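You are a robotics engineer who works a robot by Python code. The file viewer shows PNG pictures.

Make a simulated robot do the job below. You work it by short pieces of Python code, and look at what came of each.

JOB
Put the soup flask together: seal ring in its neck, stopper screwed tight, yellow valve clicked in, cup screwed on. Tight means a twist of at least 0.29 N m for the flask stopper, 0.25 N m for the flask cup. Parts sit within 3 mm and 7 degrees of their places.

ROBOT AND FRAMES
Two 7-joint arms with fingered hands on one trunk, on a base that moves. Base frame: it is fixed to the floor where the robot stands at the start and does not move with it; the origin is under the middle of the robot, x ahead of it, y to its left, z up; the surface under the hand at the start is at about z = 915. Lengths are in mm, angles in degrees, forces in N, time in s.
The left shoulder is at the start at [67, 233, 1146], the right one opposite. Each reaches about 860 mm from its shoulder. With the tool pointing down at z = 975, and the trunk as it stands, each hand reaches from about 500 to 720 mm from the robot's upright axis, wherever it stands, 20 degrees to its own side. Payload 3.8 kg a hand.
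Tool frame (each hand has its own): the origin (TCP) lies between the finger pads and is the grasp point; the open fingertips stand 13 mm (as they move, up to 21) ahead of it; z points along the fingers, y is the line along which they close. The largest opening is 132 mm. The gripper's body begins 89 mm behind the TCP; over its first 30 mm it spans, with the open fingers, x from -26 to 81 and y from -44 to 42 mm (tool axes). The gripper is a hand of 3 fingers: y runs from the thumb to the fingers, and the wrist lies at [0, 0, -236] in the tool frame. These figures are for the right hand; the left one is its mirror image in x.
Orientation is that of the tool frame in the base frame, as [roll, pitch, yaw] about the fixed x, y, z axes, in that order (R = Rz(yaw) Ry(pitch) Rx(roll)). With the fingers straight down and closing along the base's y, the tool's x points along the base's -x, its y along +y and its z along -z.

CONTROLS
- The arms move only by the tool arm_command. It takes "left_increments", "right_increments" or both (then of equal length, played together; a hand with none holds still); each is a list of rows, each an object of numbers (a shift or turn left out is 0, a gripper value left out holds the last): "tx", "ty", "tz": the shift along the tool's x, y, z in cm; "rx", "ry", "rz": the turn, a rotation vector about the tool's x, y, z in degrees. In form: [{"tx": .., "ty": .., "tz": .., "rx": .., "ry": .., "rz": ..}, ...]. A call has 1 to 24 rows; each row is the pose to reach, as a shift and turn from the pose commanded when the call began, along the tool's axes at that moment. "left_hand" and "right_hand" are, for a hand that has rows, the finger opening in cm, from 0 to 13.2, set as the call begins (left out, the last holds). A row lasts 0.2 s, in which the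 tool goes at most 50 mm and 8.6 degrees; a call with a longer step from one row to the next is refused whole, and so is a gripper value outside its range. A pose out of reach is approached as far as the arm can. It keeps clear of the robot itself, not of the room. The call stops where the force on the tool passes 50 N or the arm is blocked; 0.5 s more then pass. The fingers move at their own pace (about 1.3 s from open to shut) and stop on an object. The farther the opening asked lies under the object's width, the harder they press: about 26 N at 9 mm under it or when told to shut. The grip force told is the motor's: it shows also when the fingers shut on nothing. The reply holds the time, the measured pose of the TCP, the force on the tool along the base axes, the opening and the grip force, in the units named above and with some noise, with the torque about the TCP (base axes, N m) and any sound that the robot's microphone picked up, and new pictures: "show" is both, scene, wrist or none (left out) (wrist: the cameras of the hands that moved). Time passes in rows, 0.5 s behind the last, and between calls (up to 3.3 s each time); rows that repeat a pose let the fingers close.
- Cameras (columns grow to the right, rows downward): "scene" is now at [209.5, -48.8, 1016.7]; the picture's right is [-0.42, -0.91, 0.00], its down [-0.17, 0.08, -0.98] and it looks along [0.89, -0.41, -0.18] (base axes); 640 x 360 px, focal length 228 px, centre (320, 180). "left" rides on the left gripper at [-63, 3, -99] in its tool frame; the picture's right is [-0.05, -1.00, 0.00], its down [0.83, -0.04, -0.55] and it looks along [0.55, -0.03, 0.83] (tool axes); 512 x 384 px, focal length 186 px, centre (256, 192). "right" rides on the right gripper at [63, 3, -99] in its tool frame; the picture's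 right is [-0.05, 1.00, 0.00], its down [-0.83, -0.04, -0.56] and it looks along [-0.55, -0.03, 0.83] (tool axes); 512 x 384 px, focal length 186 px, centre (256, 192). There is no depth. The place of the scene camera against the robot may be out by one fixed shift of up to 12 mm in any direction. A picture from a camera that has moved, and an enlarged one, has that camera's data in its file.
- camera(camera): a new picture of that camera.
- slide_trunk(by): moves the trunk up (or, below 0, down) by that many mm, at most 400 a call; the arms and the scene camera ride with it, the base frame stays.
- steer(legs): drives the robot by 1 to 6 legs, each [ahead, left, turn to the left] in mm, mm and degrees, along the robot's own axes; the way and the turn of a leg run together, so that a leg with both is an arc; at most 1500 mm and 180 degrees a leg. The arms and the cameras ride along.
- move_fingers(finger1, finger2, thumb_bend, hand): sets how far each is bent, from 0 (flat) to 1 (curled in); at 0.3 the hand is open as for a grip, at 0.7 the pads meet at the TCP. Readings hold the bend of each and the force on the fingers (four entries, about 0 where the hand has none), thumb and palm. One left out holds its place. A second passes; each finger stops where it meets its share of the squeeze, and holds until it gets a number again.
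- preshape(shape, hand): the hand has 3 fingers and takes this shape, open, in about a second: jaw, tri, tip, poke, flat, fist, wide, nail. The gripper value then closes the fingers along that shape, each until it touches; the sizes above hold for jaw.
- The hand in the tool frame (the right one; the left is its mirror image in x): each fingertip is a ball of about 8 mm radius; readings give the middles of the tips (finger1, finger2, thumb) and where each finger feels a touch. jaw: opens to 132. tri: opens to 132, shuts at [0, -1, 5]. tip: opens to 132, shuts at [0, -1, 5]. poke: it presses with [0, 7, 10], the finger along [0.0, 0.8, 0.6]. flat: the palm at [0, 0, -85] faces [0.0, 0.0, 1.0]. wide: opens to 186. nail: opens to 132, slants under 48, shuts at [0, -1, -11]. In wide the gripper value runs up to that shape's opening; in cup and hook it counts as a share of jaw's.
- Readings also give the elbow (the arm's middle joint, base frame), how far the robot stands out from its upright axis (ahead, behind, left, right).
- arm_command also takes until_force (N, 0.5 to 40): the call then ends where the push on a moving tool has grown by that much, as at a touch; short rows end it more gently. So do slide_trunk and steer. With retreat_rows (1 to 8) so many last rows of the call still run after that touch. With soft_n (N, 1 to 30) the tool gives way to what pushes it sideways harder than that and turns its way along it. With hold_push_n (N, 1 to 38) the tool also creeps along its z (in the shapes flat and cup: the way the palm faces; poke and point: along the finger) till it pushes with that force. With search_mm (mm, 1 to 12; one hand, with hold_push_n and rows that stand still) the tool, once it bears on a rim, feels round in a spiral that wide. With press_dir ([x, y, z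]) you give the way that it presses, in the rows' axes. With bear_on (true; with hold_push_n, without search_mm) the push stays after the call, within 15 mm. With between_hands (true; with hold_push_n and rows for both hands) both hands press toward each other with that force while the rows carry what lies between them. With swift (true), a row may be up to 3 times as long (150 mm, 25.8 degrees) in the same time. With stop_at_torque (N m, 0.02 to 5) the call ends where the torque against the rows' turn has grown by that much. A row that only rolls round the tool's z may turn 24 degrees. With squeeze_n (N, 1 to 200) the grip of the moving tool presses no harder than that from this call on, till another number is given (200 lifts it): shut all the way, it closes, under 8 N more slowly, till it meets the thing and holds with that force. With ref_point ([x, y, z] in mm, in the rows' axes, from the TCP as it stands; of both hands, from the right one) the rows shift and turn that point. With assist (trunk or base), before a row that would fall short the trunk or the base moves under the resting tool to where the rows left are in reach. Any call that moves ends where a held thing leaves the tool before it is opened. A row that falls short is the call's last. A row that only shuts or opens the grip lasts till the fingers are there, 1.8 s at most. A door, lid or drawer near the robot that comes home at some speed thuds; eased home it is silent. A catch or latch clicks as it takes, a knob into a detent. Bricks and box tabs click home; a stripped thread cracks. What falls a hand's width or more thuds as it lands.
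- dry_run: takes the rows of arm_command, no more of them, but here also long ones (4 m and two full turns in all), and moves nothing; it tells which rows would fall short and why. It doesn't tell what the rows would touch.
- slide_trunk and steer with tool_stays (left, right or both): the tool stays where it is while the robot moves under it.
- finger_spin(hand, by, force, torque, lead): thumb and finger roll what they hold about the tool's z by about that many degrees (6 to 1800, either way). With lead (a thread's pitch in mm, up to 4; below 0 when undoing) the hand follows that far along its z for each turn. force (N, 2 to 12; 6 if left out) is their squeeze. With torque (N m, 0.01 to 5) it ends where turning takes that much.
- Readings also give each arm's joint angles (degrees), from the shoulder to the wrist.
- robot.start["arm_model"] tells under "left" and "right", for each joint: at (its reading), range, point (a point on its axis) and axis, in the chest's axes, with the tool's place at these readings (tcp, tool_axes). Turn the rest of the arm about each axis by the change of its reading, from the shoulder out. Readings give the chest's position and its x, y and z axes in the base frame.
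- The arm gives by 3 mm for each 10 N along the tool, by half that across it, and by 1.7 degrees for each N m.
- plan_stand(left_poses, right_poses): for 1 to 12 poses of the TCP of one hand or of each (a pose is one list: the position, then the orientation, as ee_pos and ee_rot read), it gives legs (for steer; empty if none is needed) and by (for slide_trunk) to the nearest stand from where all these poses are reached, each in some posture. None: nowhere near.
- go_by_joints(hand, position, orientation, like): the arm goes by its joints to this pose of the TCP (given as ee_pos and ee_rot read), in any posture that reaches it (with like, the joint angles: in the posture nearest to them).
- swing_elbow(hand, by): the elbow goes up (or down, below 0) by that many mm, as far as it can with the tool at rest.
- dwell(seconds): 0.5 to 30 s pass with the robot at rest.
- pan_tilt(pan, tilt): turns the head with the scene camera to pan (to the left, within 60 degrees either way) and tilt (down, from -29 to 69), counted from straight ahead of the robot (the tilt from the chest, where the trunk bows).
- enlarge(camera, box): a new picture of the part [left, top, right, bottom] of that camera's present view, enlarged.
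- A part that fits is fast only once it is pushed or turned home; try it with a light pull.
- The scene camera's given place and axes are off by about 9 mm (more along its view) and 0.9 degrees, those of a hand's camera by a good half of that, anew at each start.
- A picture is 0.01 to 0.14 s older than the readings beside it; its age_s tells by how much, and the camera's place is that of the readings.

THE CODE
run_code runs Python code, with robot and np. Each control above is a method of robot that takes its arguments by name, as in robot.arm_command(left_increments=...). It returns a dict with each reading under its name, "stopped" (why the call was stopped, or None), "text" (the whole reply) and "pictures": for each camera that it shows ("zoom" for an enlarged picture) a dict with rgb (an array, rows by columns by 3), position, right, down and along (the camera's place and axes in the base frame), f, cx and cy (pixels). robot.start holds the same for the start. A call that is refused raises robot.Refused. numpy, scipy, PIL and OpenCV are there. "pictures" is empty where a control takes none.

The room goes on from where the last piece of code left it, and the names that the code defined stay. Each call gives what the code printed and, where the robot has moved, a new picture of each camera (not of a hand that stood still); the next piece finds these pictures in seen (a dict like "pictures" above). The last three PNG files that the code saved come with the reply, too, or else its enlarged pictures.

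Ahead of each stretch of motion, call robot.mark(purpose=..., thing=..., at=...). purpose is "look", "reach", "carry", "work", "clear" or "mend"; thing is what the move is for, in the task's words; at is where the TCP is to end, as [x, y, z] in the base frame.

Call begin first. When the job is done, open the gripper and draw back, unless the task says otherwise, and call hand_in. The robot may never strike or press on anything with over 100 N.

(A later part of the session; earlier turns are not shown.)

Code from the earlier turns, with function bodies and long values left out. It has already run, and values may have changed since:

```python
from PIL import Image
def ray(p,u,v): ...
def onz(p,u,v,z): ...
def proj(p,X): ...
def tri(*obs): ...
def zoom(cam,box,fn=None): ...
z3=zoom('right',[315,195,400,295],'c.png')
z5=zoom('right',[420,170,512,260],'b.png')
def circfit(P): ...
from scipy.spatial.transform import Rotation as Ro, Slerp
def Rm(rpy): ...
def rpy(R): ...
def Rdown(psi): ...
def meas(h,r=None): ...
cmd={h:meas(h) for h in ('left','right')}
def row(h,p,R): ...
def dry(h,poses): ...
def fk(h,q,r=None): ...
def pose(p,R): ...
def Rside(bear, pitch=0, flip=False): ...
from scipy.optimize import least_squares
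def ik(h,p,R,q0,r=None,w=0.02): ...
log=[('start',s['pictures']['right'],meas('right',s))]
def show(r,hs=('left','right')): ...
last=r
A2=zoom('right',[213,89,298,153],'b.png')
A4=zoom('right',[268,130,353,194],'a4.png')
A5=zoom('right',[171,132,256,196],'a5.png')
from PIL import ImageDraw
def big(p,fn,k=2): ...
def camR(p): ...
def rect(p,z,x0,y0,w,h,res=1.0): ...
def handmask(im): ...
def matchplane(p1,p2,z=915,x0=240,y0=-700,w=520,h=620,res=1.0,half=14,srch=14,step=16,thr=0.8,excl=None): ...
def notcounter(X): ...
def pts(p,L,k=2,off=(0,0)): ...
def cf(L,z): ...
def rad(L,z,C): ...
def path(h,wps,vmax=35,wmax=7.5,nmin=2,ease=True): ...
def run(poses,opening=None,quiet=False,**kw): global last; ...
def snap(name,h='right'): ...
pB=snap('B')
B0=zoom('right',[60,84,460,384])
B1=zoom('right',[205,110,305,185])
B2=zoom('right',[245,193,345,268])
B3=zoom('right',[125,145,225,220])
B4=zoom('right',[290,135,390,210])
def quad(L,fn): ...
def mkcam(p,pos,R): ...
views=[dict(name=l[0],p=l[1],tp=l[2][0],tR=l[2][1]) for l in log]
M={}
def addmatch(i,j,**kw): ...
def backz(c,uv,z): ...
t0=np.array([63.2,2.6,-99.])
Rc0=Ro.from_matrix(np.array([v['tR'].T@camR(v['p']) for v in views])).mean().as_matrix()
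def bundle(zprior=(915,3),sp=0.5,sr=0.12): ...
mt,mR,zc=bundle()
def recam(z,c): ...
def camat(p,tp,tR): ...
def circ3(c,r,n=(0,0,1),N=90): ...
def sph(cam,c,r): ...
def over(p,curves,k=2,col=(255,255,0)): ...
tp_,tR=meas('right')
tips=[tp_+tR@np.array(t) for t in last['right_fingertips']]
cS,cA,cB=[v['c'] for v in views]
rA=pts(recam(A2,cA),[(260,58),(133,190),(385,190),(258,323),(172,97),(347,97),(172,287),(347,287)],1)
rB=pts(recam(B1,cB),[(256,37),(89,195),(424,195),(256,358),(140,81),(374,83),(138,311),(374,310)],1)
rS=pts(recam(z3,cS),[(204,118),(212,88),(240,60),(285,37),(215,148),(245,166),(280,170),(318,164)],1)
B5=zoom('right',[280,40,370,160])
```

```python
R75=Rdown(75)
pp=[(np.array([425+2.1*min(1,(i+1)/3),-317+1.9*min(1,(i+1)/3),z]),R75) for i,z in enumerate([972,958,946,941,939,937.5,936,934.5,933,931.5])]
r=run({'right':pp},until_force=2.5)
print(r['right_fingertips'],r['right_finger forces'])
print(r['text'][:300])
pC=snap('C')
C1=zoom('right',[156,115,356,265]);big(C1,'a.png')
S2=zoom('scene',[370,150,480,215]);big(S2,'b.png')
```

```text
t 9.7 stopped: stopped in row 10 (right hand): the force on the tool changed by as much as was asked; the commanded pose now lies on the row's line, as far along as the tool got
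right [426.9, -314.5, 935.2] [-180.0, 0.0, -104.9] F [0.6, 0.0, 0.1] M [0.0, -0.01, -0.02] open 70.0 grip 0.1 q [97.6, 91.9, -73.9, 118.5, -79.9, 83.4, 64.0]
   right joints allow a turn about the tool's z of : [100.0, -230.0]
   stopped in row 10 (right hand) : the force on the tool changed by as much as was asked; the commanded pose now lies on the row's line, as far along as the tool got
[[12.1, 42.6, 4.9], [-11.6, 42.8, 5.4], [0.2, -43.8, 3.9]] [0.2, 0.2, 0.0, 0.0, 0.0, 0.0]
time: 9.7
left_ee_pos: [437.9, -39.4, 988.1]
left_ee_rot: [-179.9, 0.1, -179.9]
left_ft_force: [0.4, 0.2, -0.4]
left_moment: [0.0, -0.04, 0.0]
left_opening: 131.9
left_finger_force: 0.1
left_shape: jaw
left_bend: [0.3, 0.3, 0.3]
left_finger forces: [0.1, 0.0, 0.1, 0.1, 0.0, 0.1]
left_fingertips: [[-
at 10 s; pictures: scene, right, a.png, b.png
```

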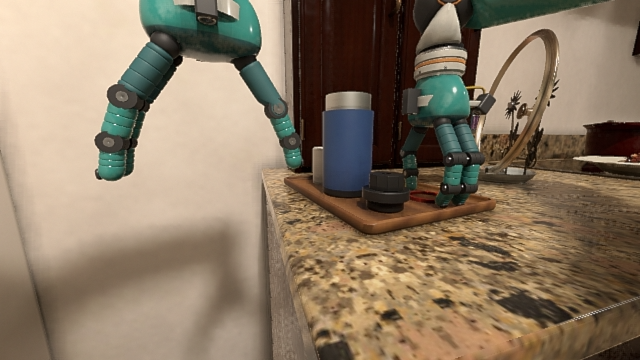

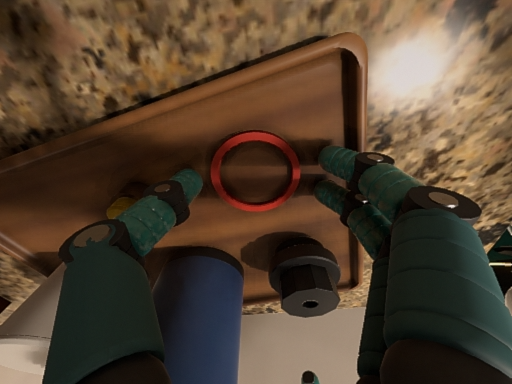

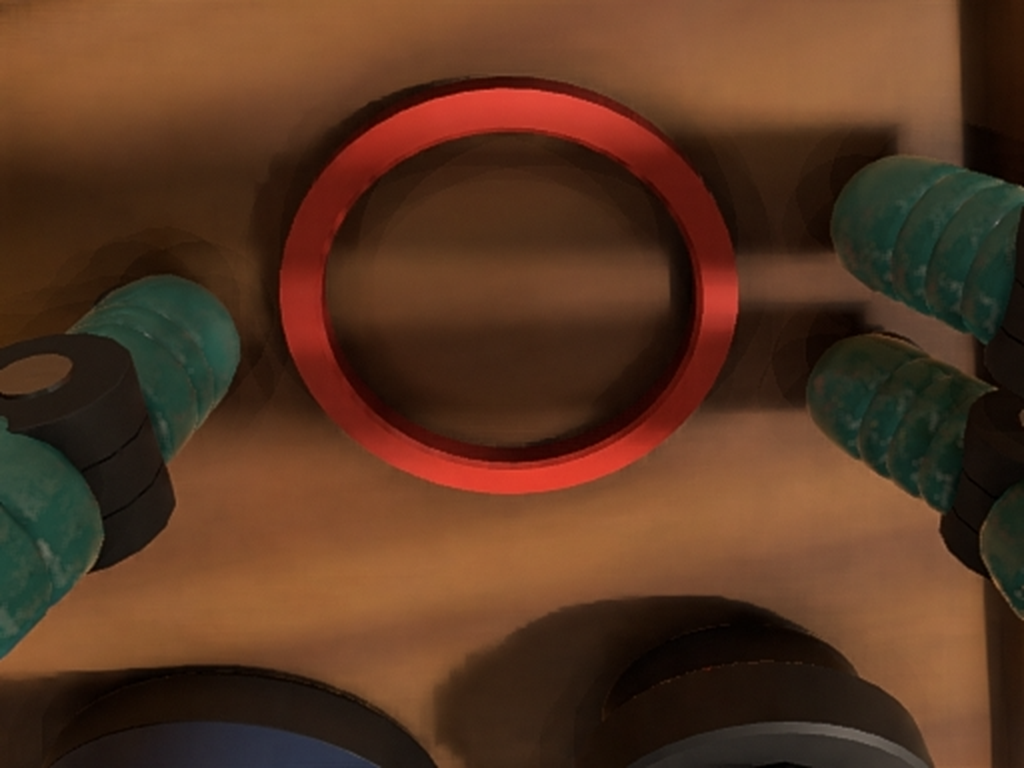

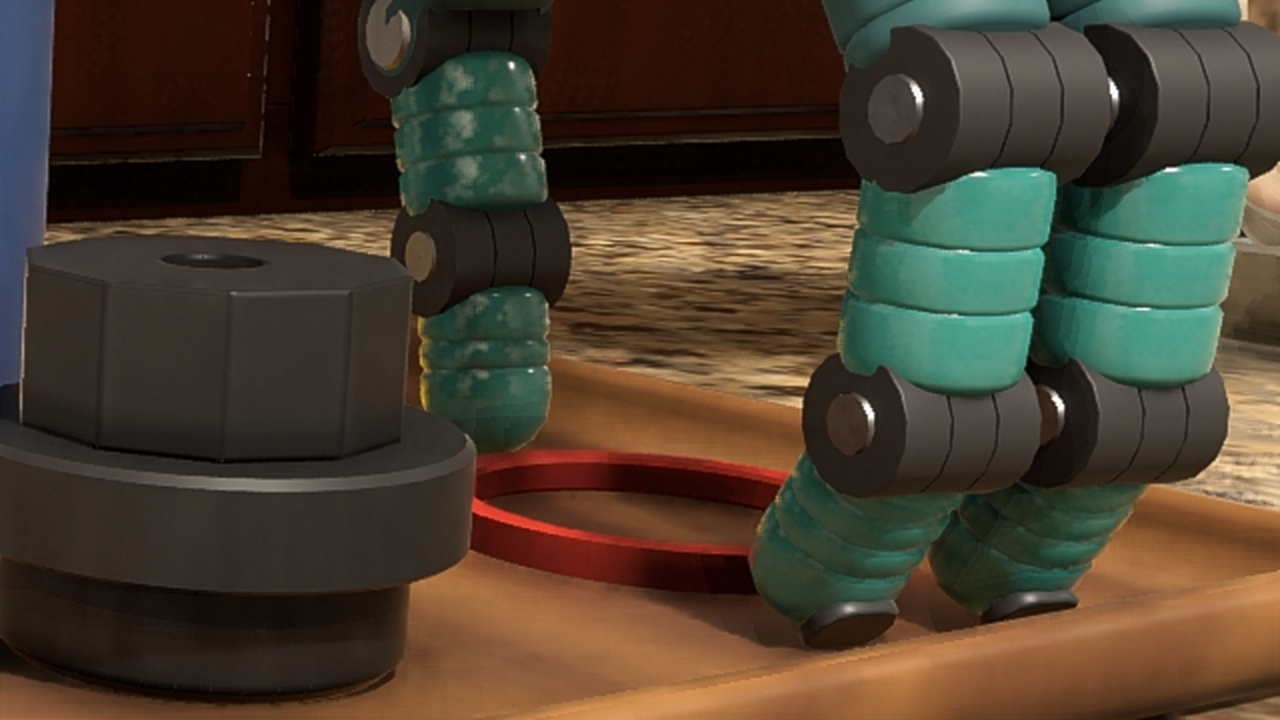

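```python
Rg=R75@Ro.from_euler('x',-0.8,degrees=True).as_matrix()
p=cmd['right'][0].copy()
r=run({'right':[(p,Rg)]*8},{'right':0},squeeze_n=6,hold_push_n=2.5)
print(r['right_fingertips'],r['right_finger forces'],r['right_bend'])
pD=snap('D')
D1=zoom('right',[156,115,356,265]);big(D1,'a.png')
S2=zoom('scene',[390,165,470,215]);big(S2,'b.png')
```

```text
t 11.5 stopped: None
right [427.4, -314.9, 935.6] [179.2, 0.1, -105.0] F [1.0, -0.7, 1.8] M [0.02, 0.01, 0.01] open 46.6 grip 4.5 q [97.6, 91.7, -73.9, 117.6, -79.1, 83.8, 63.3]
   left_mean force : [0.12, -0.15, -0.01]
   right_mean force : [0.12, -0.14, 1.45]
   right_touch : [[9.2, 27.4, 10.1], [-10.0, 26.6, 10.2], [0.2, -27.0, 8.6]]
   right joints allow a turn about the tool's z of : [110.0, -230.0]
[[11.7, 31.3, 5.1], [-11.9, 31.3, 4.8], [0.0, -31.3, 4.5]] [1.4, 1.7, 0.0, 0.1, 3.5, 0.1] [0.56, 0.56, 0.56]
at 12 s; pictures: scene, right, a.png, b.png
```

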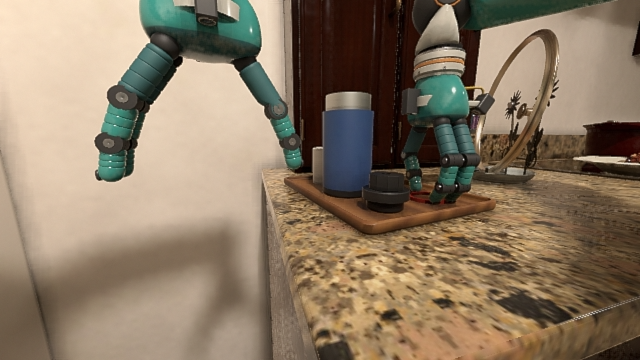

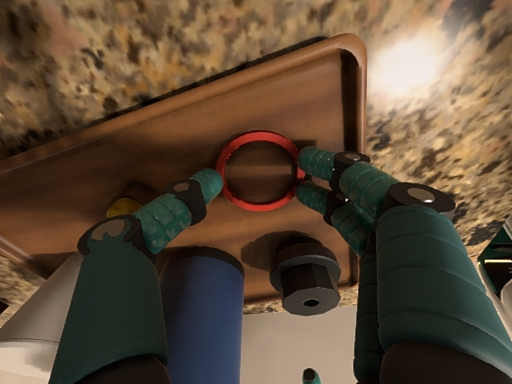

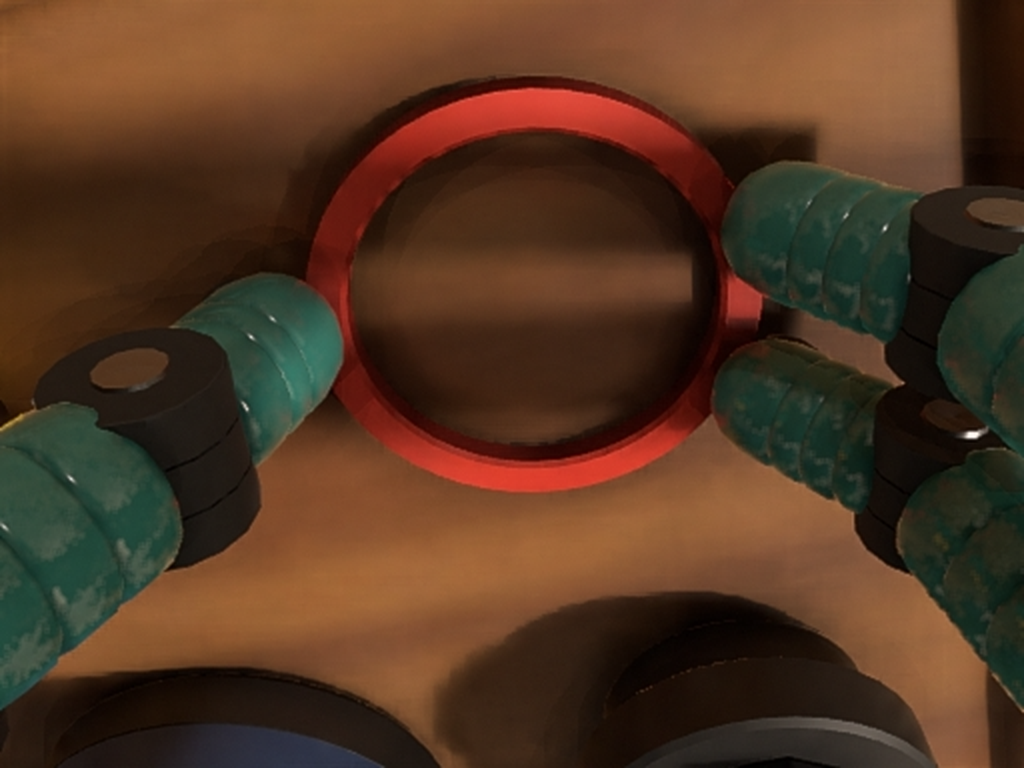

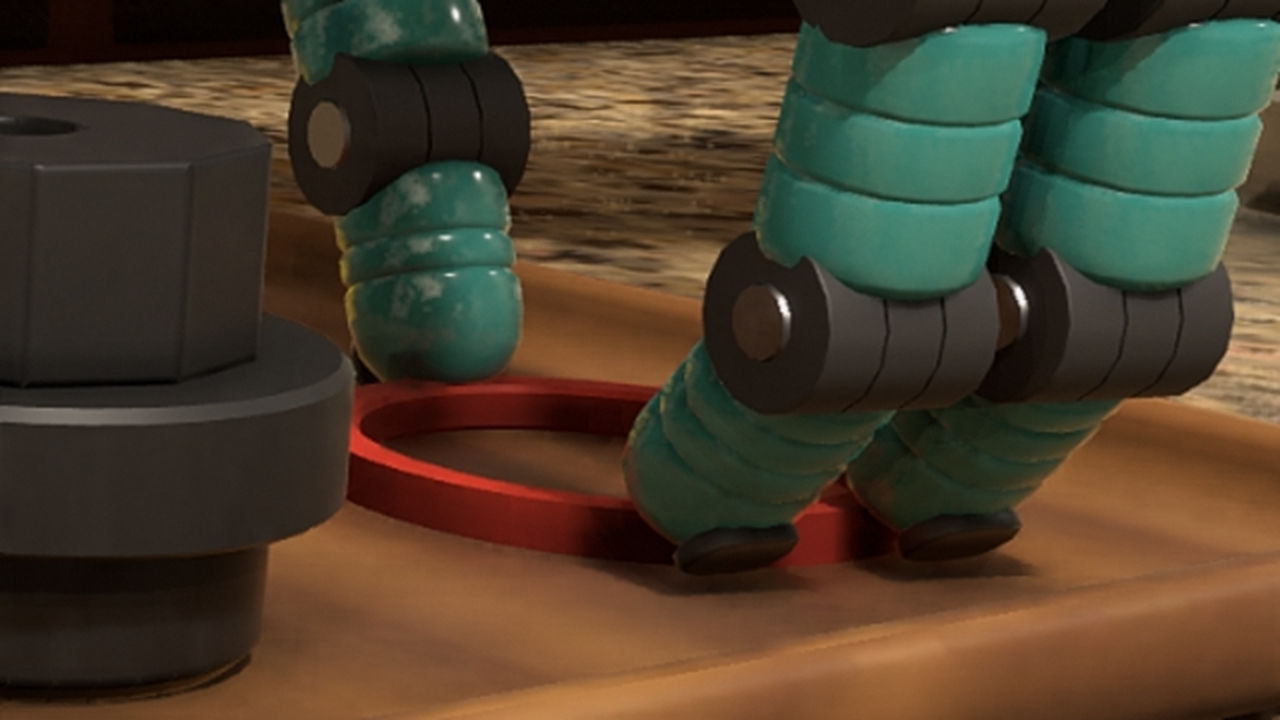

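```python
robot.mark(purpose='carry',thing='seal ring',at=[510,-226,1084])
p=cmd['right'][0].copy();cmd['right']=(p,Rg)
r=run({'right':[(p+[0,0,dz],Rg) for dz in (2,6,12,18,22)]})
print(r['right_fingertips'],r['right_finger forces'],r['right_bend'])
pE=snap('E')
E1=zoom('right',[156,115,356,265]);big(E1,'a.png')
S2=zoom('scene',[390,150,470,205]);big(S2,'b.png')
```

```text
t 12.7 stopped: stopped in row 4 (right hand): the held thing left the tool; the commanded pose is now the measured one
right [427.6, -315.4, 944.2] [179.1, 0.1, -105.0] F [0.1, 0.9, 0.9] M [0.01, 0.01, 0.01] open 25.6 grip 0.1 q [98.1, 91.9, -73.1, 117.6, -78.3, 84.9, 63.3]
   right joints allow a turn about the tool's z of : [110.0, -230.0]
   stopped in row 4 (right hand) : the held thing left the tool; the commanded pose is now the measured one
[[12.5, 20.5, 5.2], [-11.8, 21.7, 5.5], [0.0, -20.9, 4.5]] [0.0, 0.1, 0.0, 0.1, 0.1, 0.0] [0.62, 0.62, 0.62]
at 13 s; pictures: scene, right, a.png, b.png
```

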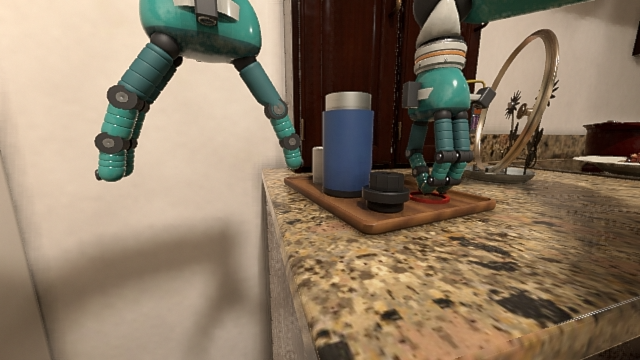

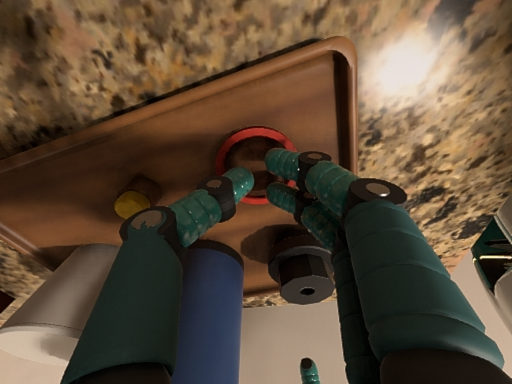

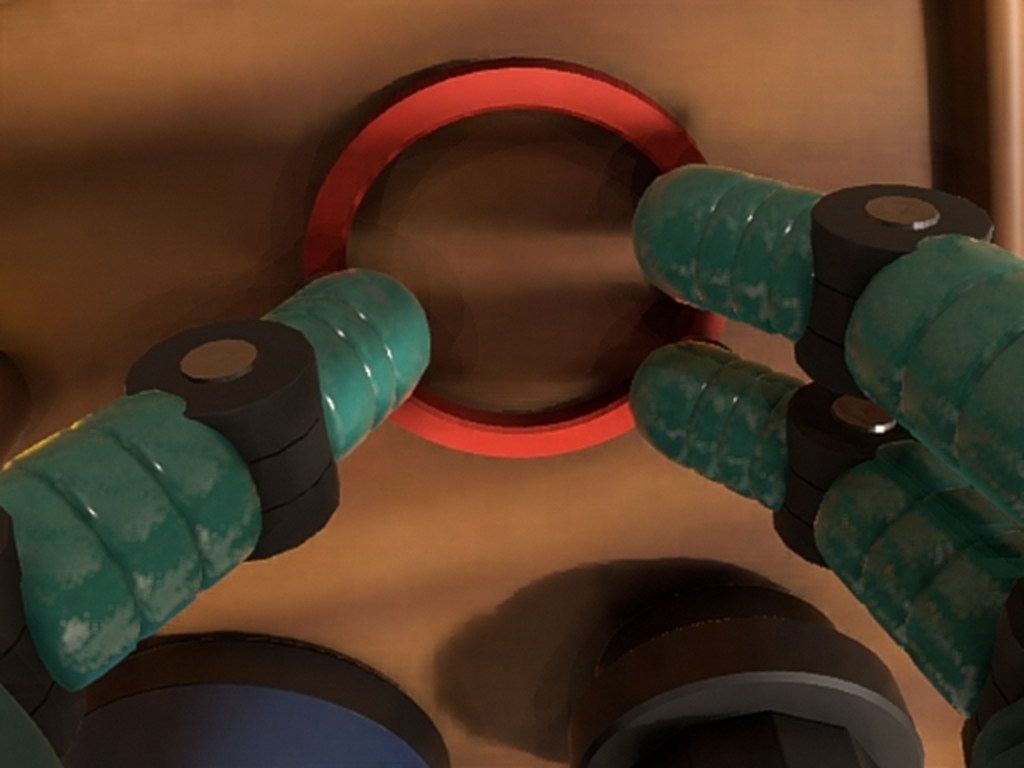

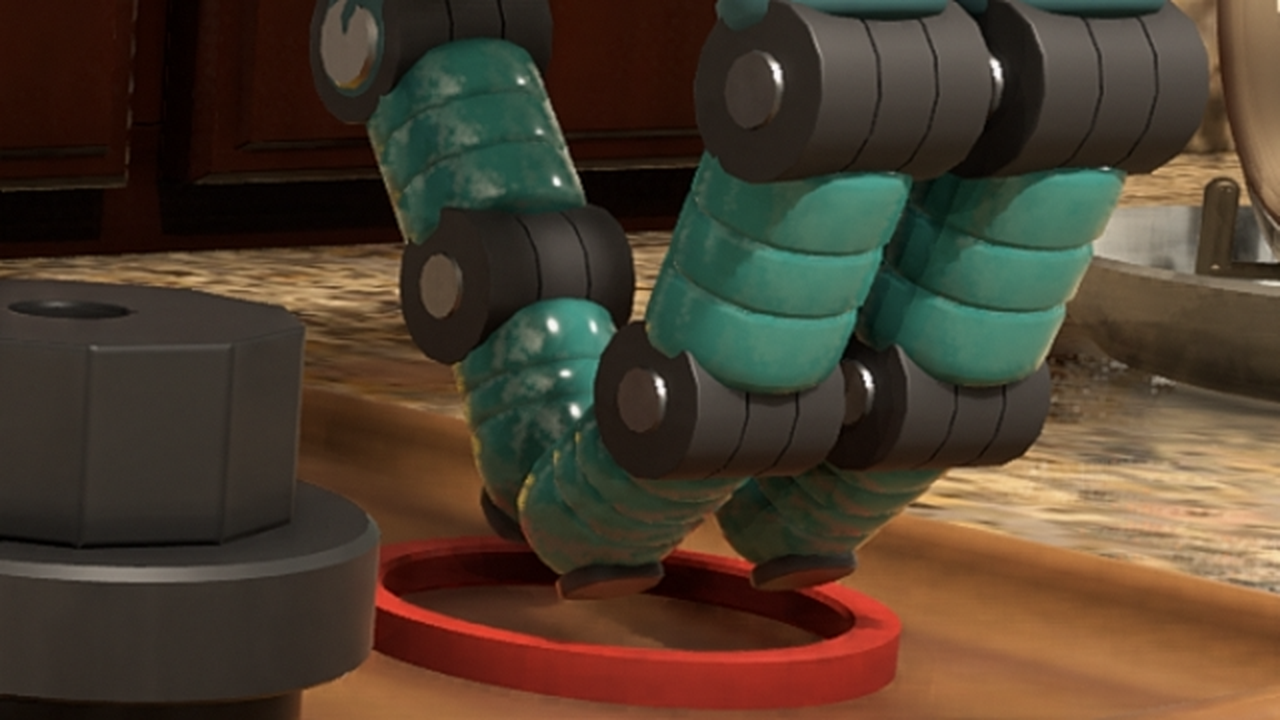

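```python
robot.mark(purpose='mend',thing='seal ring',at=[450,-325,925])
R65=Rdown(65)
r=run({'right':path('right',[([440,-321,976],R65)],vmax=18)},{'right':40})
pF=snap('F')
r=robot.preshape(shape='nail',hand='right');last=r;show(r,('right',));print(r['right_fingertips'])
r=run({'right':path('right',[([449,-325,962],R65)],vmax=3.5)},{'right':15})
print(r['right_fingertips'],r['right_bend'])
pG=snap('G')
G1=zoom('right',[156,115,356,265]);big(G1,'a.png')
S2=zoom('scene',[380,120,490,200]);big(S2,'b.png')
```

```text
t 14.5 stopped: None
right [439.8, -321.5, 975.7] [-180.0, 0.2, -114.9] F [0.9, -0.4, -0.2] M [-0.02, -0.01, -0.01] open 39.2 grip 0.2 q [101.0, 91.9, -71.3, 114.3, -76.3, 88.8, 71.2]
   right joints allow a turn about the tool's z of : [100.0, -240.0]
t 15.4 stopped: None
right [439.7, -321.6, 975.5] [-179.9, 0.1, -114.8] F [-0.1, -0.5, 0.4] M [-0.01, 0.01, -0.01] open 131.4 grip 0.0 q [101.0, 91.9, -71.3, 114.4, -76.3, 88.8, 71.2]
[[12.0, 72.5, 6.2], [-11.4, 71.8, 5.8], [0.2, -74.2, 4.9]]
t 17.1 stopped: None
right [448.6, -325.1, 962.3] [-179.9, 0.1, -114.8] F [-0.2, 0.3, 0.0] M [0.01, 0.0, -0.02] open 40.3 grip 0.0 q [99.5, 90.8, -71.9, 112.6, -77.8, 87.4, 69.9]
   right joints allow a turn about the tool's z of : [100.0, -240.0]
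[[12.4, 21.0, -10.9], [-11.7, 19.0, -10.7], [0.1, -32.0, -9.7]] [0.68, 0.69, 0.42]
at 18 s; pictures: scene, right, a.png, b.png
```

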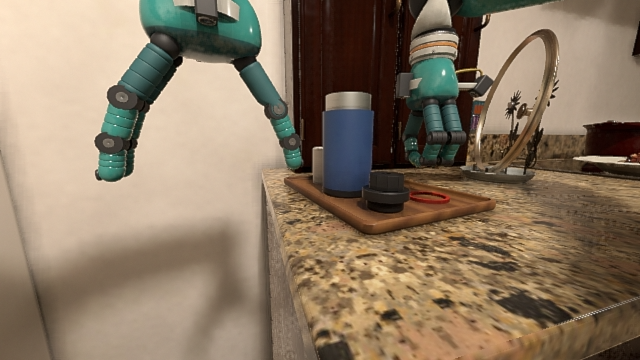

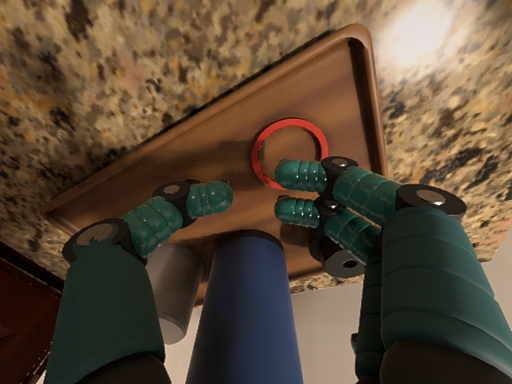

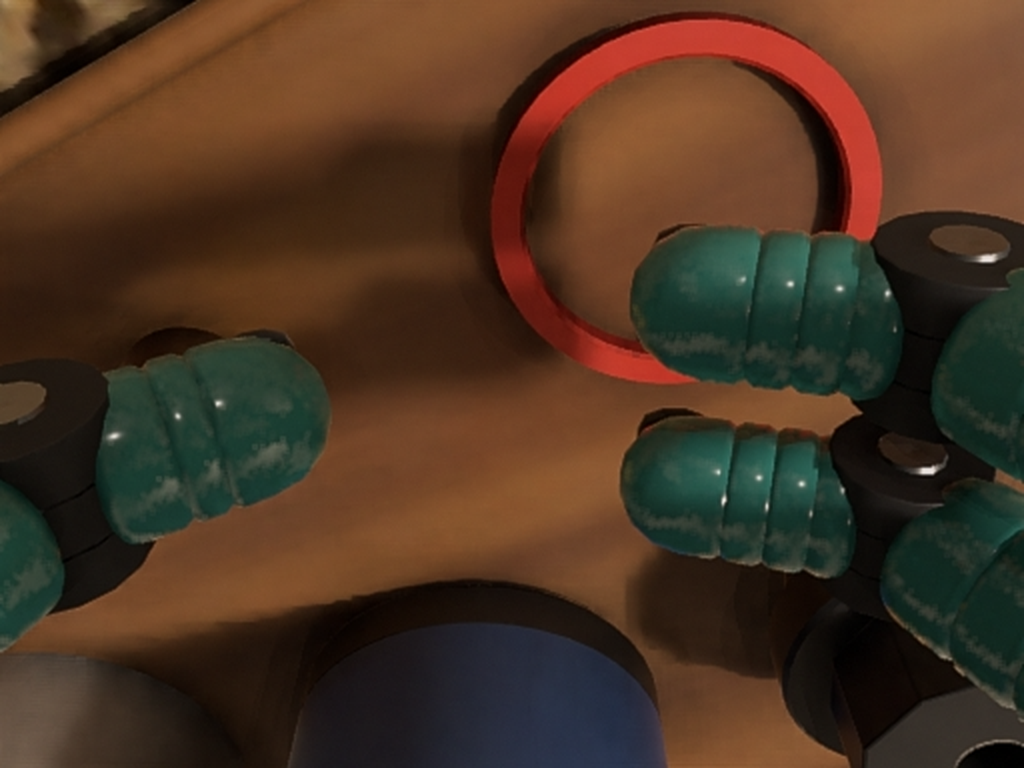

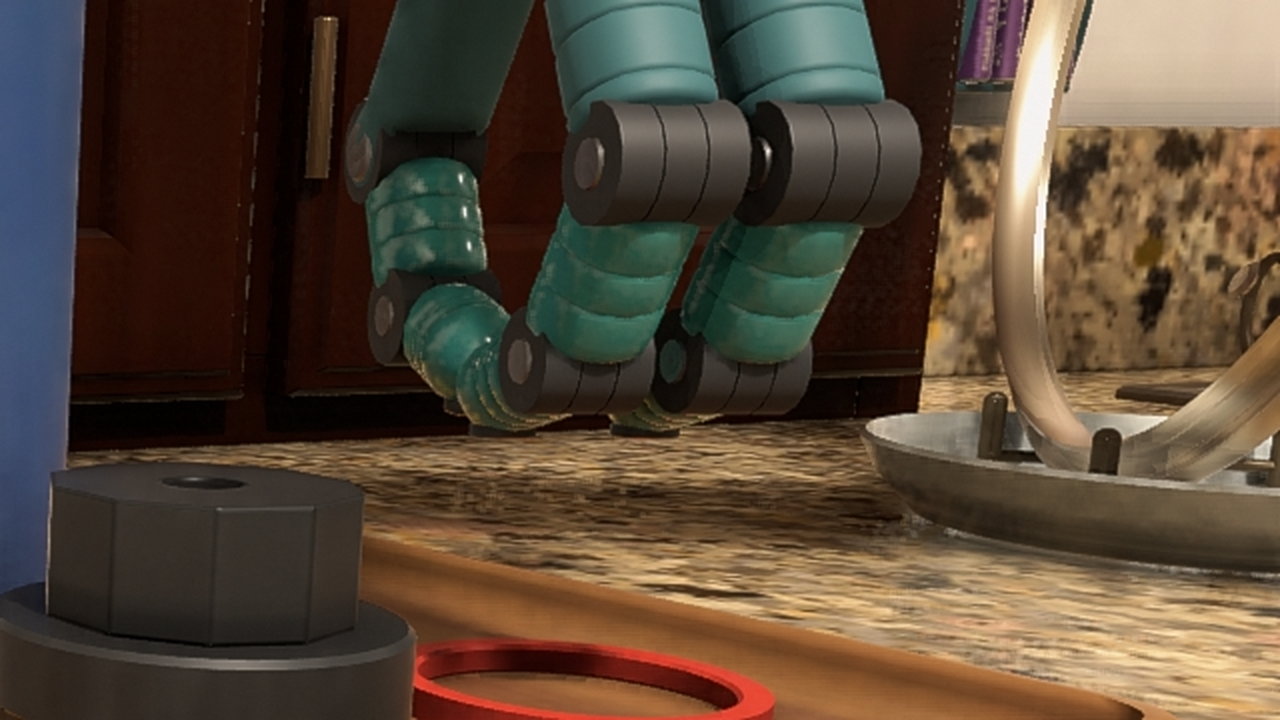

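```python
r=robot.camera(camera='right');print(r['text']);pG2=r['pictures']['right']
Image.fromarray(pG2['rgb']).save('c.png')
G2=zoom('right',[190,130,350,250]);big(G2,'a.png')
S2=zoom('scene',[395,135,475,180]);big(S2,'b.png')
```

```text
taken
at 18 s; pictures: c.png, a.png, b.png
```

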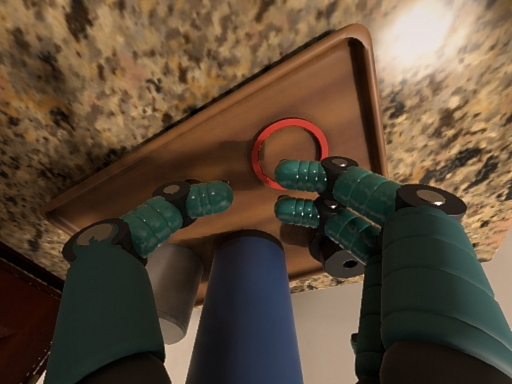

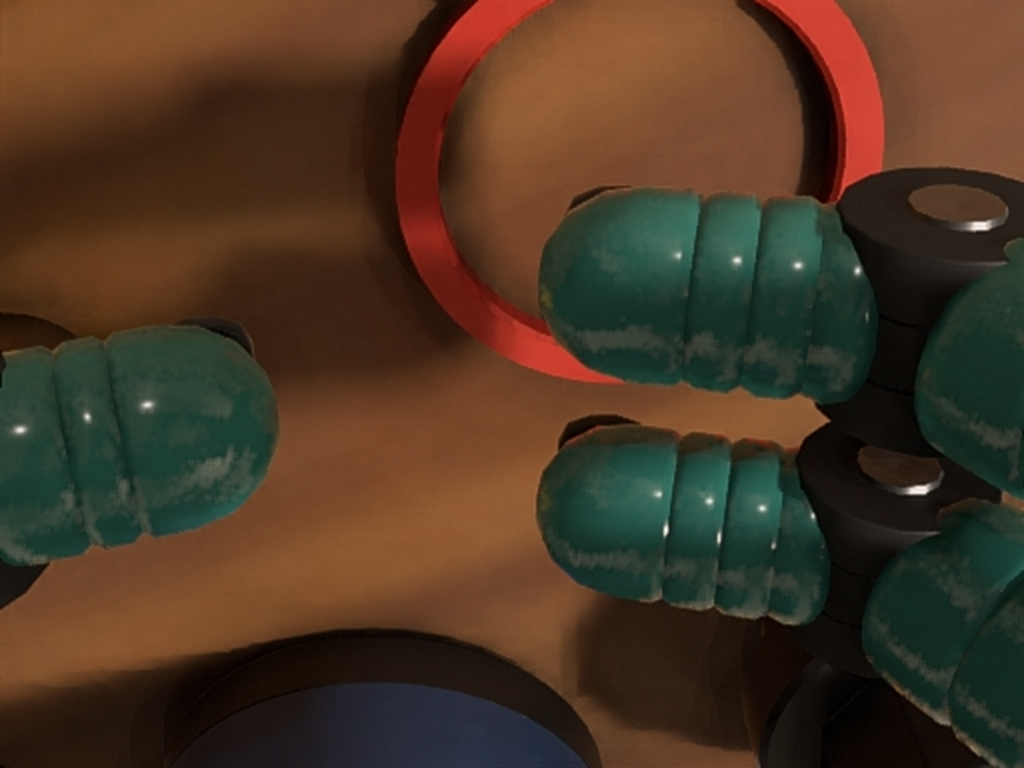

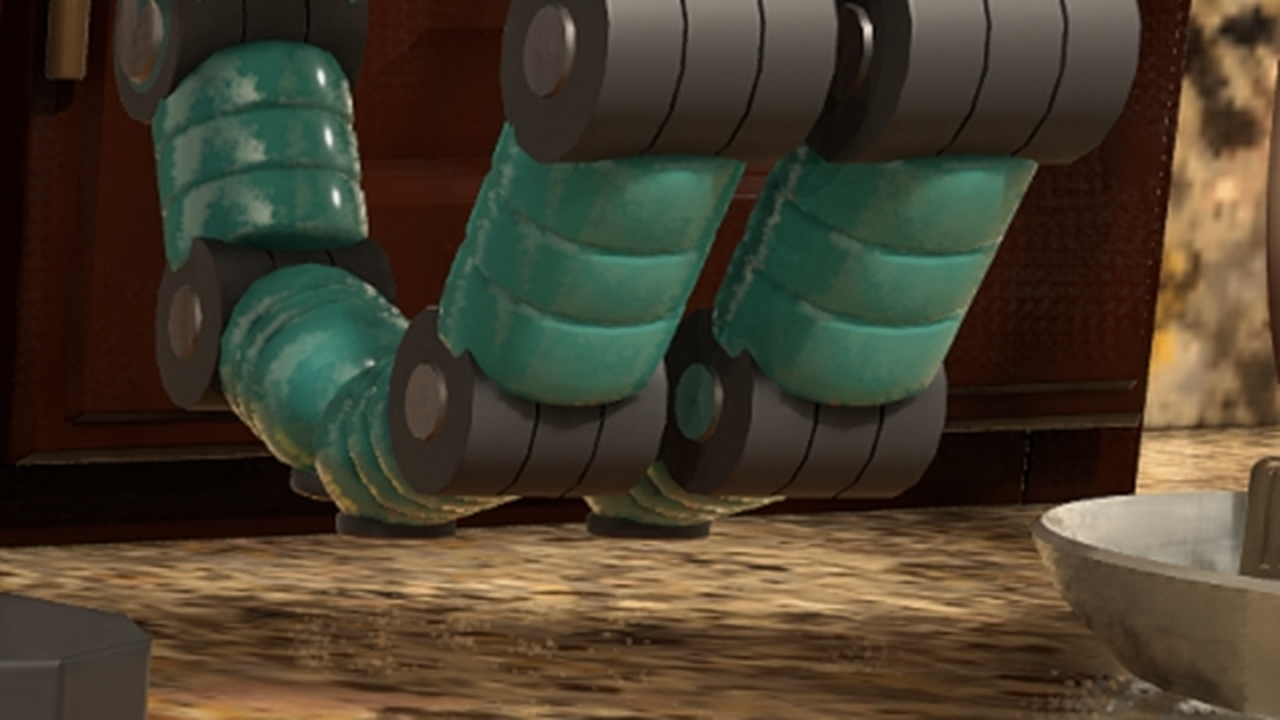

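```python
def toolcam(p): return mkcam(p,mt,mR)
def onx(p,u,v,x):
    o,d=ray(p,u,v);return o+d*(x-o[0])/d[0]
g=toolcam(G2)
print('f1 distal hub',onx(g,958/2,205/2,22.5).round(1),'f2 hub',onx(g,900/2,468/2,-1.5).round(1))
g1=toolcam(G1);print('thumb hub',onx(g1,5/2,402/2,10).round(1))
gp=toolcam(pG);print('mid hubs',onx(gp,427,197,24).round(1),onx(gp,96,235,12).round(1))
for nm,uv,zz in (('f2 nail',(562,440),-2),('f2 nail',(605,416),-2),('f1 nail',(570,208),-2),('thumb nail',(252,350),-1),('thumb nail',(215,320),-1)): print(nm,onz(g,uv[0]/2,uv[1]/2,zz).round(1))
over(g,[sph(g,t,8) for t in last['right_fingertips']]).save('a.png')
tp_,tR=meas('right');c=camat(G1,tp_,tR)
print(cf(pts(c,[(700,19),(493,215),(881,190),(560,72),(835,65),(550,338),(640,382)]),928))
c=camat(E1,*log[-3][2]);print(log[-3][0],cf(pts(c,[(520,67),(305,262),(520,458),(380,118),(660,112),(420,437),(620,435)]),928))
# jaw shape for comparison
gd=toolcam(D1);print('jaw hubs',onx(gd,995/2,212/2,22.5).round(1),onx(gd,129/2,369/2,10).round(1))
```

```text
f1 distal hub [ 22.5  35.6 -21.6] f2 hub [ -1.5  36.6 -19.4]
thumb hub [ 10.  -48.9 -21.9]
mid hubs [ 24.   50.2 -50.6] [ 12.  -57.2 -50. ]
f2 nail [-10.3  11.4  -2. ]
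f2 nail [-7.6 15.4 -2. ]
f1 nail [14.2 11.6 -2. ]
thumb nail [  0.7 -17.6  -1. ]
thumb nail [  4.  -20.6  -1. ]
(array([ 427.2, -315.6]), np.float64(28.2), array([-0.1, -0.1, -0.3,  0.3,  0.2, -0.4,  0.4]))
E (array([ 427.9, -315.4]), np.float64(28.3), array([ 0.1, -0.1,  0. , -0.1, -0. ,  0.1, -0.1]))
jaw hubs [ 22.5  42.3 -16.3] [ 10.  -38.8 -16.8]
at 18 s; pictures: a.png
```

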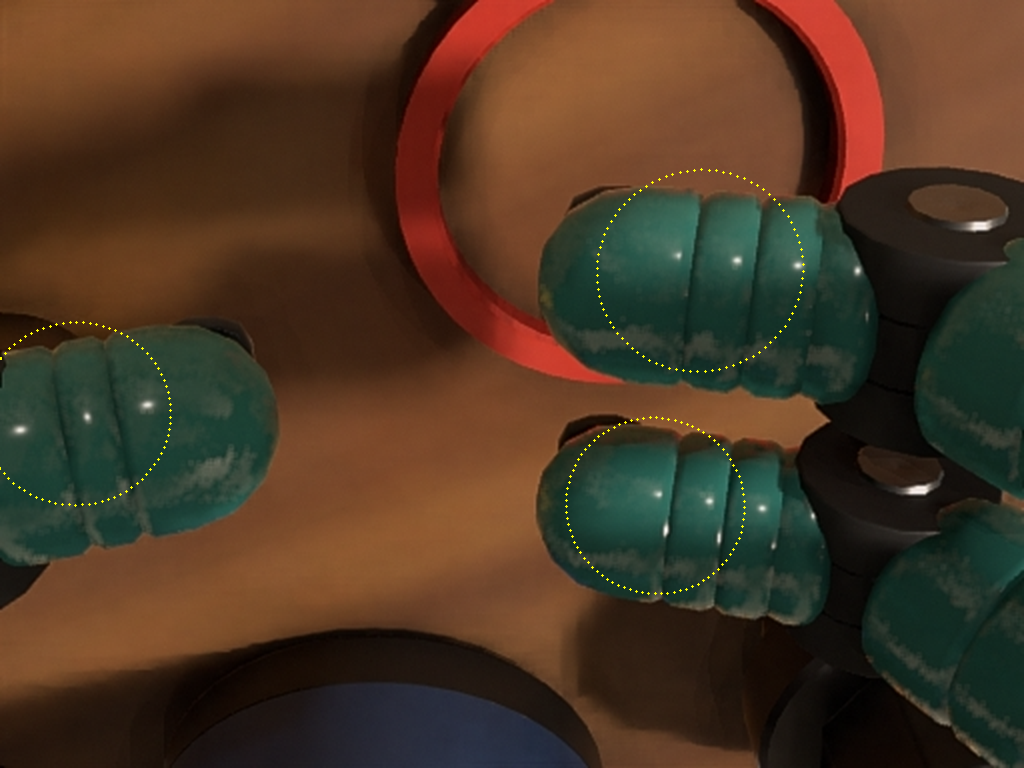

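```python
pp=[(np.array([447.9,-325,z]),R65) for z in [950,938,929,925,923,921.5,920,918.5,917,915.5,914]]
r=run({'right':pp},{'right':21},until_force=3)
print(r['right_fingertips'],r['right_finger forces'],r['right_bend'])
pH=snap('H')
H1=zoom('right',[190,110,350,230]);big(H1,'a.png')
S2=zoom('scene',[390,165,470,215]);big(S2,'b.png')
```

```text
t 21.0 stopped: stopped in row 11 (right hand): the force on the tool changed by as much as was asked; the commanded pose now lies on the row's line, as far along as the tool got
right [446.4, -324.5, 917.1] [-179.9, 0.1, -114.8] F [-0.3, 0.1, 0.8] M [-0.01, 0.02, 0.03] open 21.3 grip 0.0 q [94.6, 89.7, -73.5, 113.8, -81.9, 82.1, 70.8]
   right joints allow a turn about the tool's z of : [100.0, -240.0]
   stopped in row 11 (right hand) : the force on the tool changed by as much as was asked; the commanded pose now lies on the row's line, as far along as the tool got
[[11.6, 17.7, -11.7], [-11.7, 19.0, -10.7], [-0.6, -20.3, -11.7]] [0.2, 0.1, 0.1, 0.0, 0.2, 0.0] [0.7, 0.69, 0.53]
at 21 s; pictures: scene, right, a.png, b.png
```

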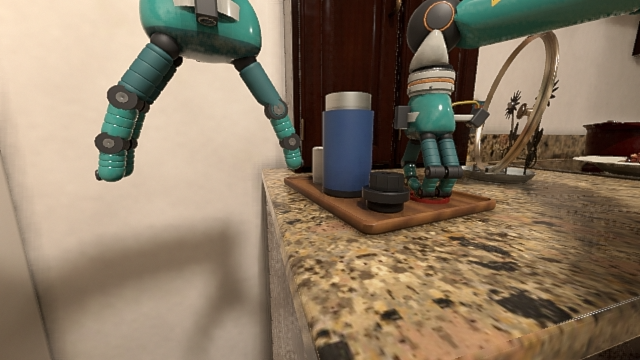

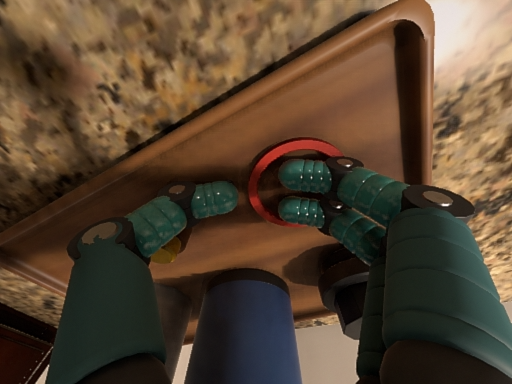

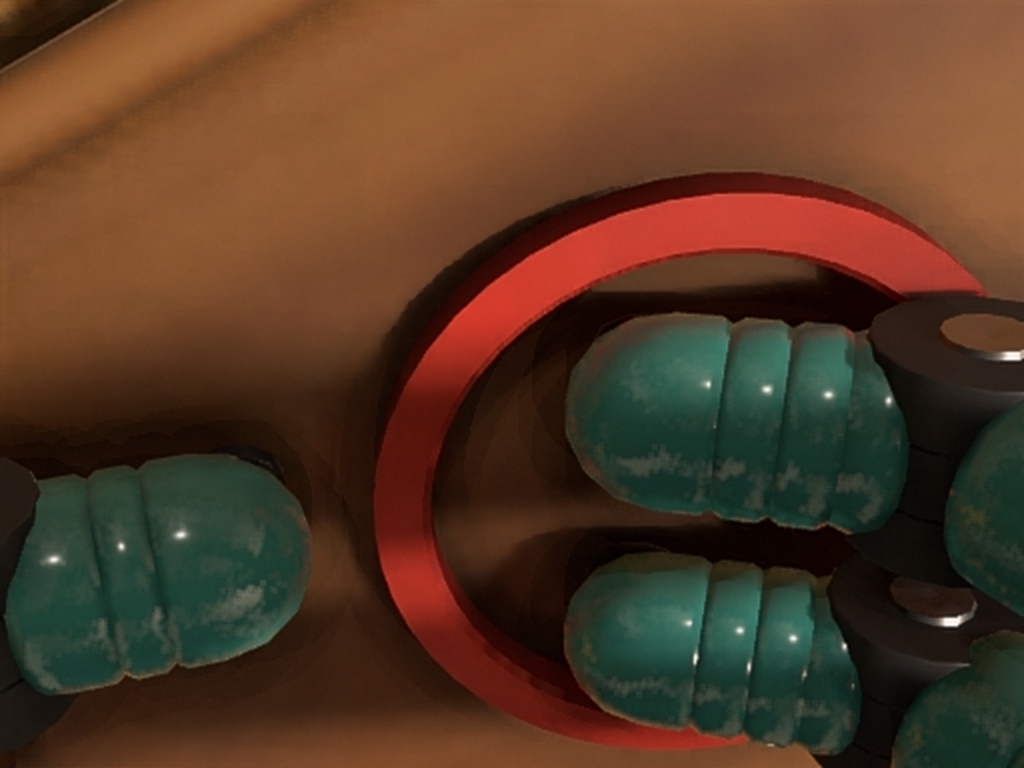

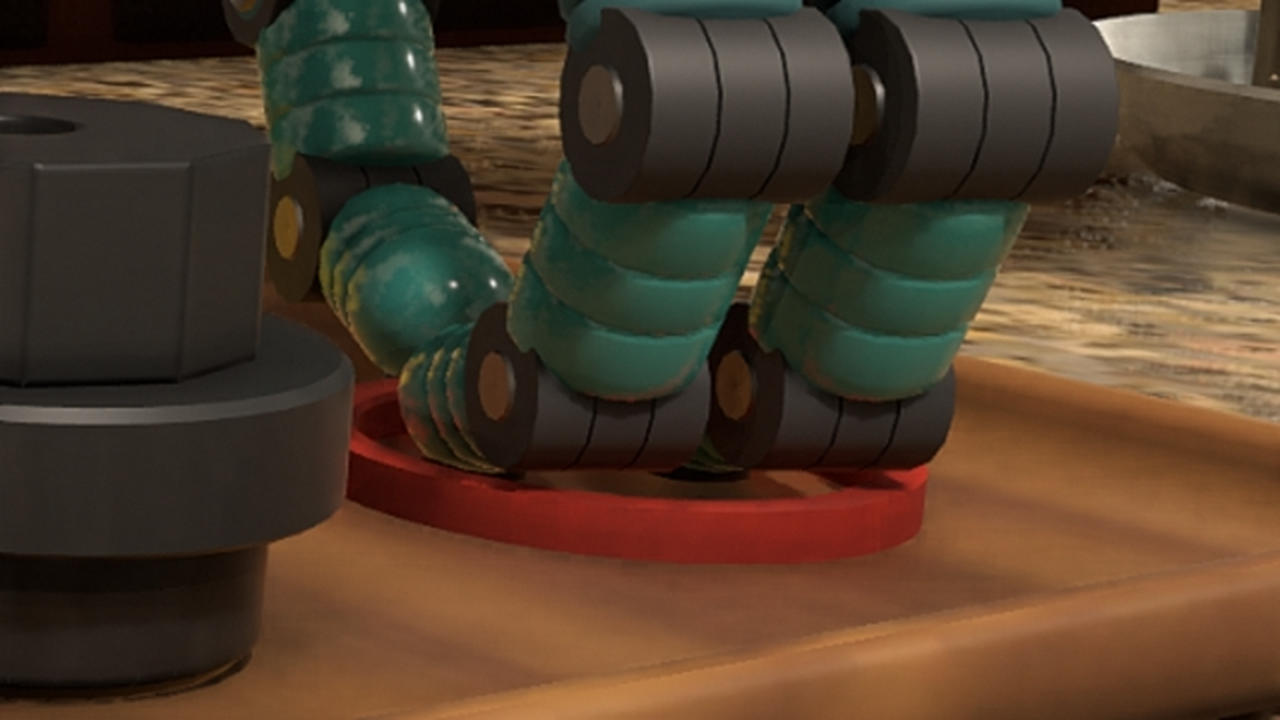

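```python
p=cmd['right'][0].copy();cmd['right']=(p,R65)
r=run({'right':[(p,R65)]*3},hold_push_n=3.5)
p=cmd['right'][0].copy();cmd['right']=(p,R65)
r=run({'right':[(p,R65)]*8},{'right':0},squeeze_n=6,hold_push_n=3.5)
print(r['right_fingertips'],r['right_finger forces'],r['right_bend'])
pI=snap('I')
I1=zoom('right',[190,110,350,230]);big(I1,'a.png')
S2=zoom('scene',[390,165,470,215]);big(S2,'b.png')
```

```text
t 22.1 stopped: None
right [446.4, -324.5, 916.7] [-179.9, 0.2, -114.8] F [-0.4, 0.0, 4.5] M [-0.02, 0.01, -0.02] open 21.3 grip 0.0 q [94.5, 89.7, -73.5, 113.8, -81.9, 82.0, 70.8]
   left_mean force : [-0.07, 0.02, -0.03]
   right_mean force : [-0.21, 0.04, 3.31]
   right_touch : [[12.6, 16.6, -2.5], [-11.0, 16.9, -3.3], [0.0, -18.1, -2.6]]
   right joints allow a turn about the tool's z of : [100.0, -240.0]
t 23.8 stopped: None
right [446.0, -324.2, 916.8] [-179.9, 0.2, -114.8] F [-1.4, 0.5, 5.1] M [0.04, 0.04, 0.01] open 6.3 grip 5.9 q [94.4, 89.7, -73.4, 113.8, -81.9, 82.0, 70.8]
   left_mean force : [-0.07, -0.14, 0.2]
   right_mean force : [-0.49, 0.45, 3.52]
   right_touch : [[15.1, 6.2, -3.7], [-14.9, 5.9, -3.7], [-1.3, -5.7, -8.0]]
   right joints allow a turn about the tool's z of : [100.0, -240.0]
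[[12.2, 10.6, -10.8], [-12.6, 10.5, -10.8], [-0.3, -12.7, -11.9]] [4.2, 5.0, 0.0, 0.1, 4.4, 0.1] [0.74, 0.74, 0.89]
at 24 s; pictures: scene, right, a.png, b.png
```

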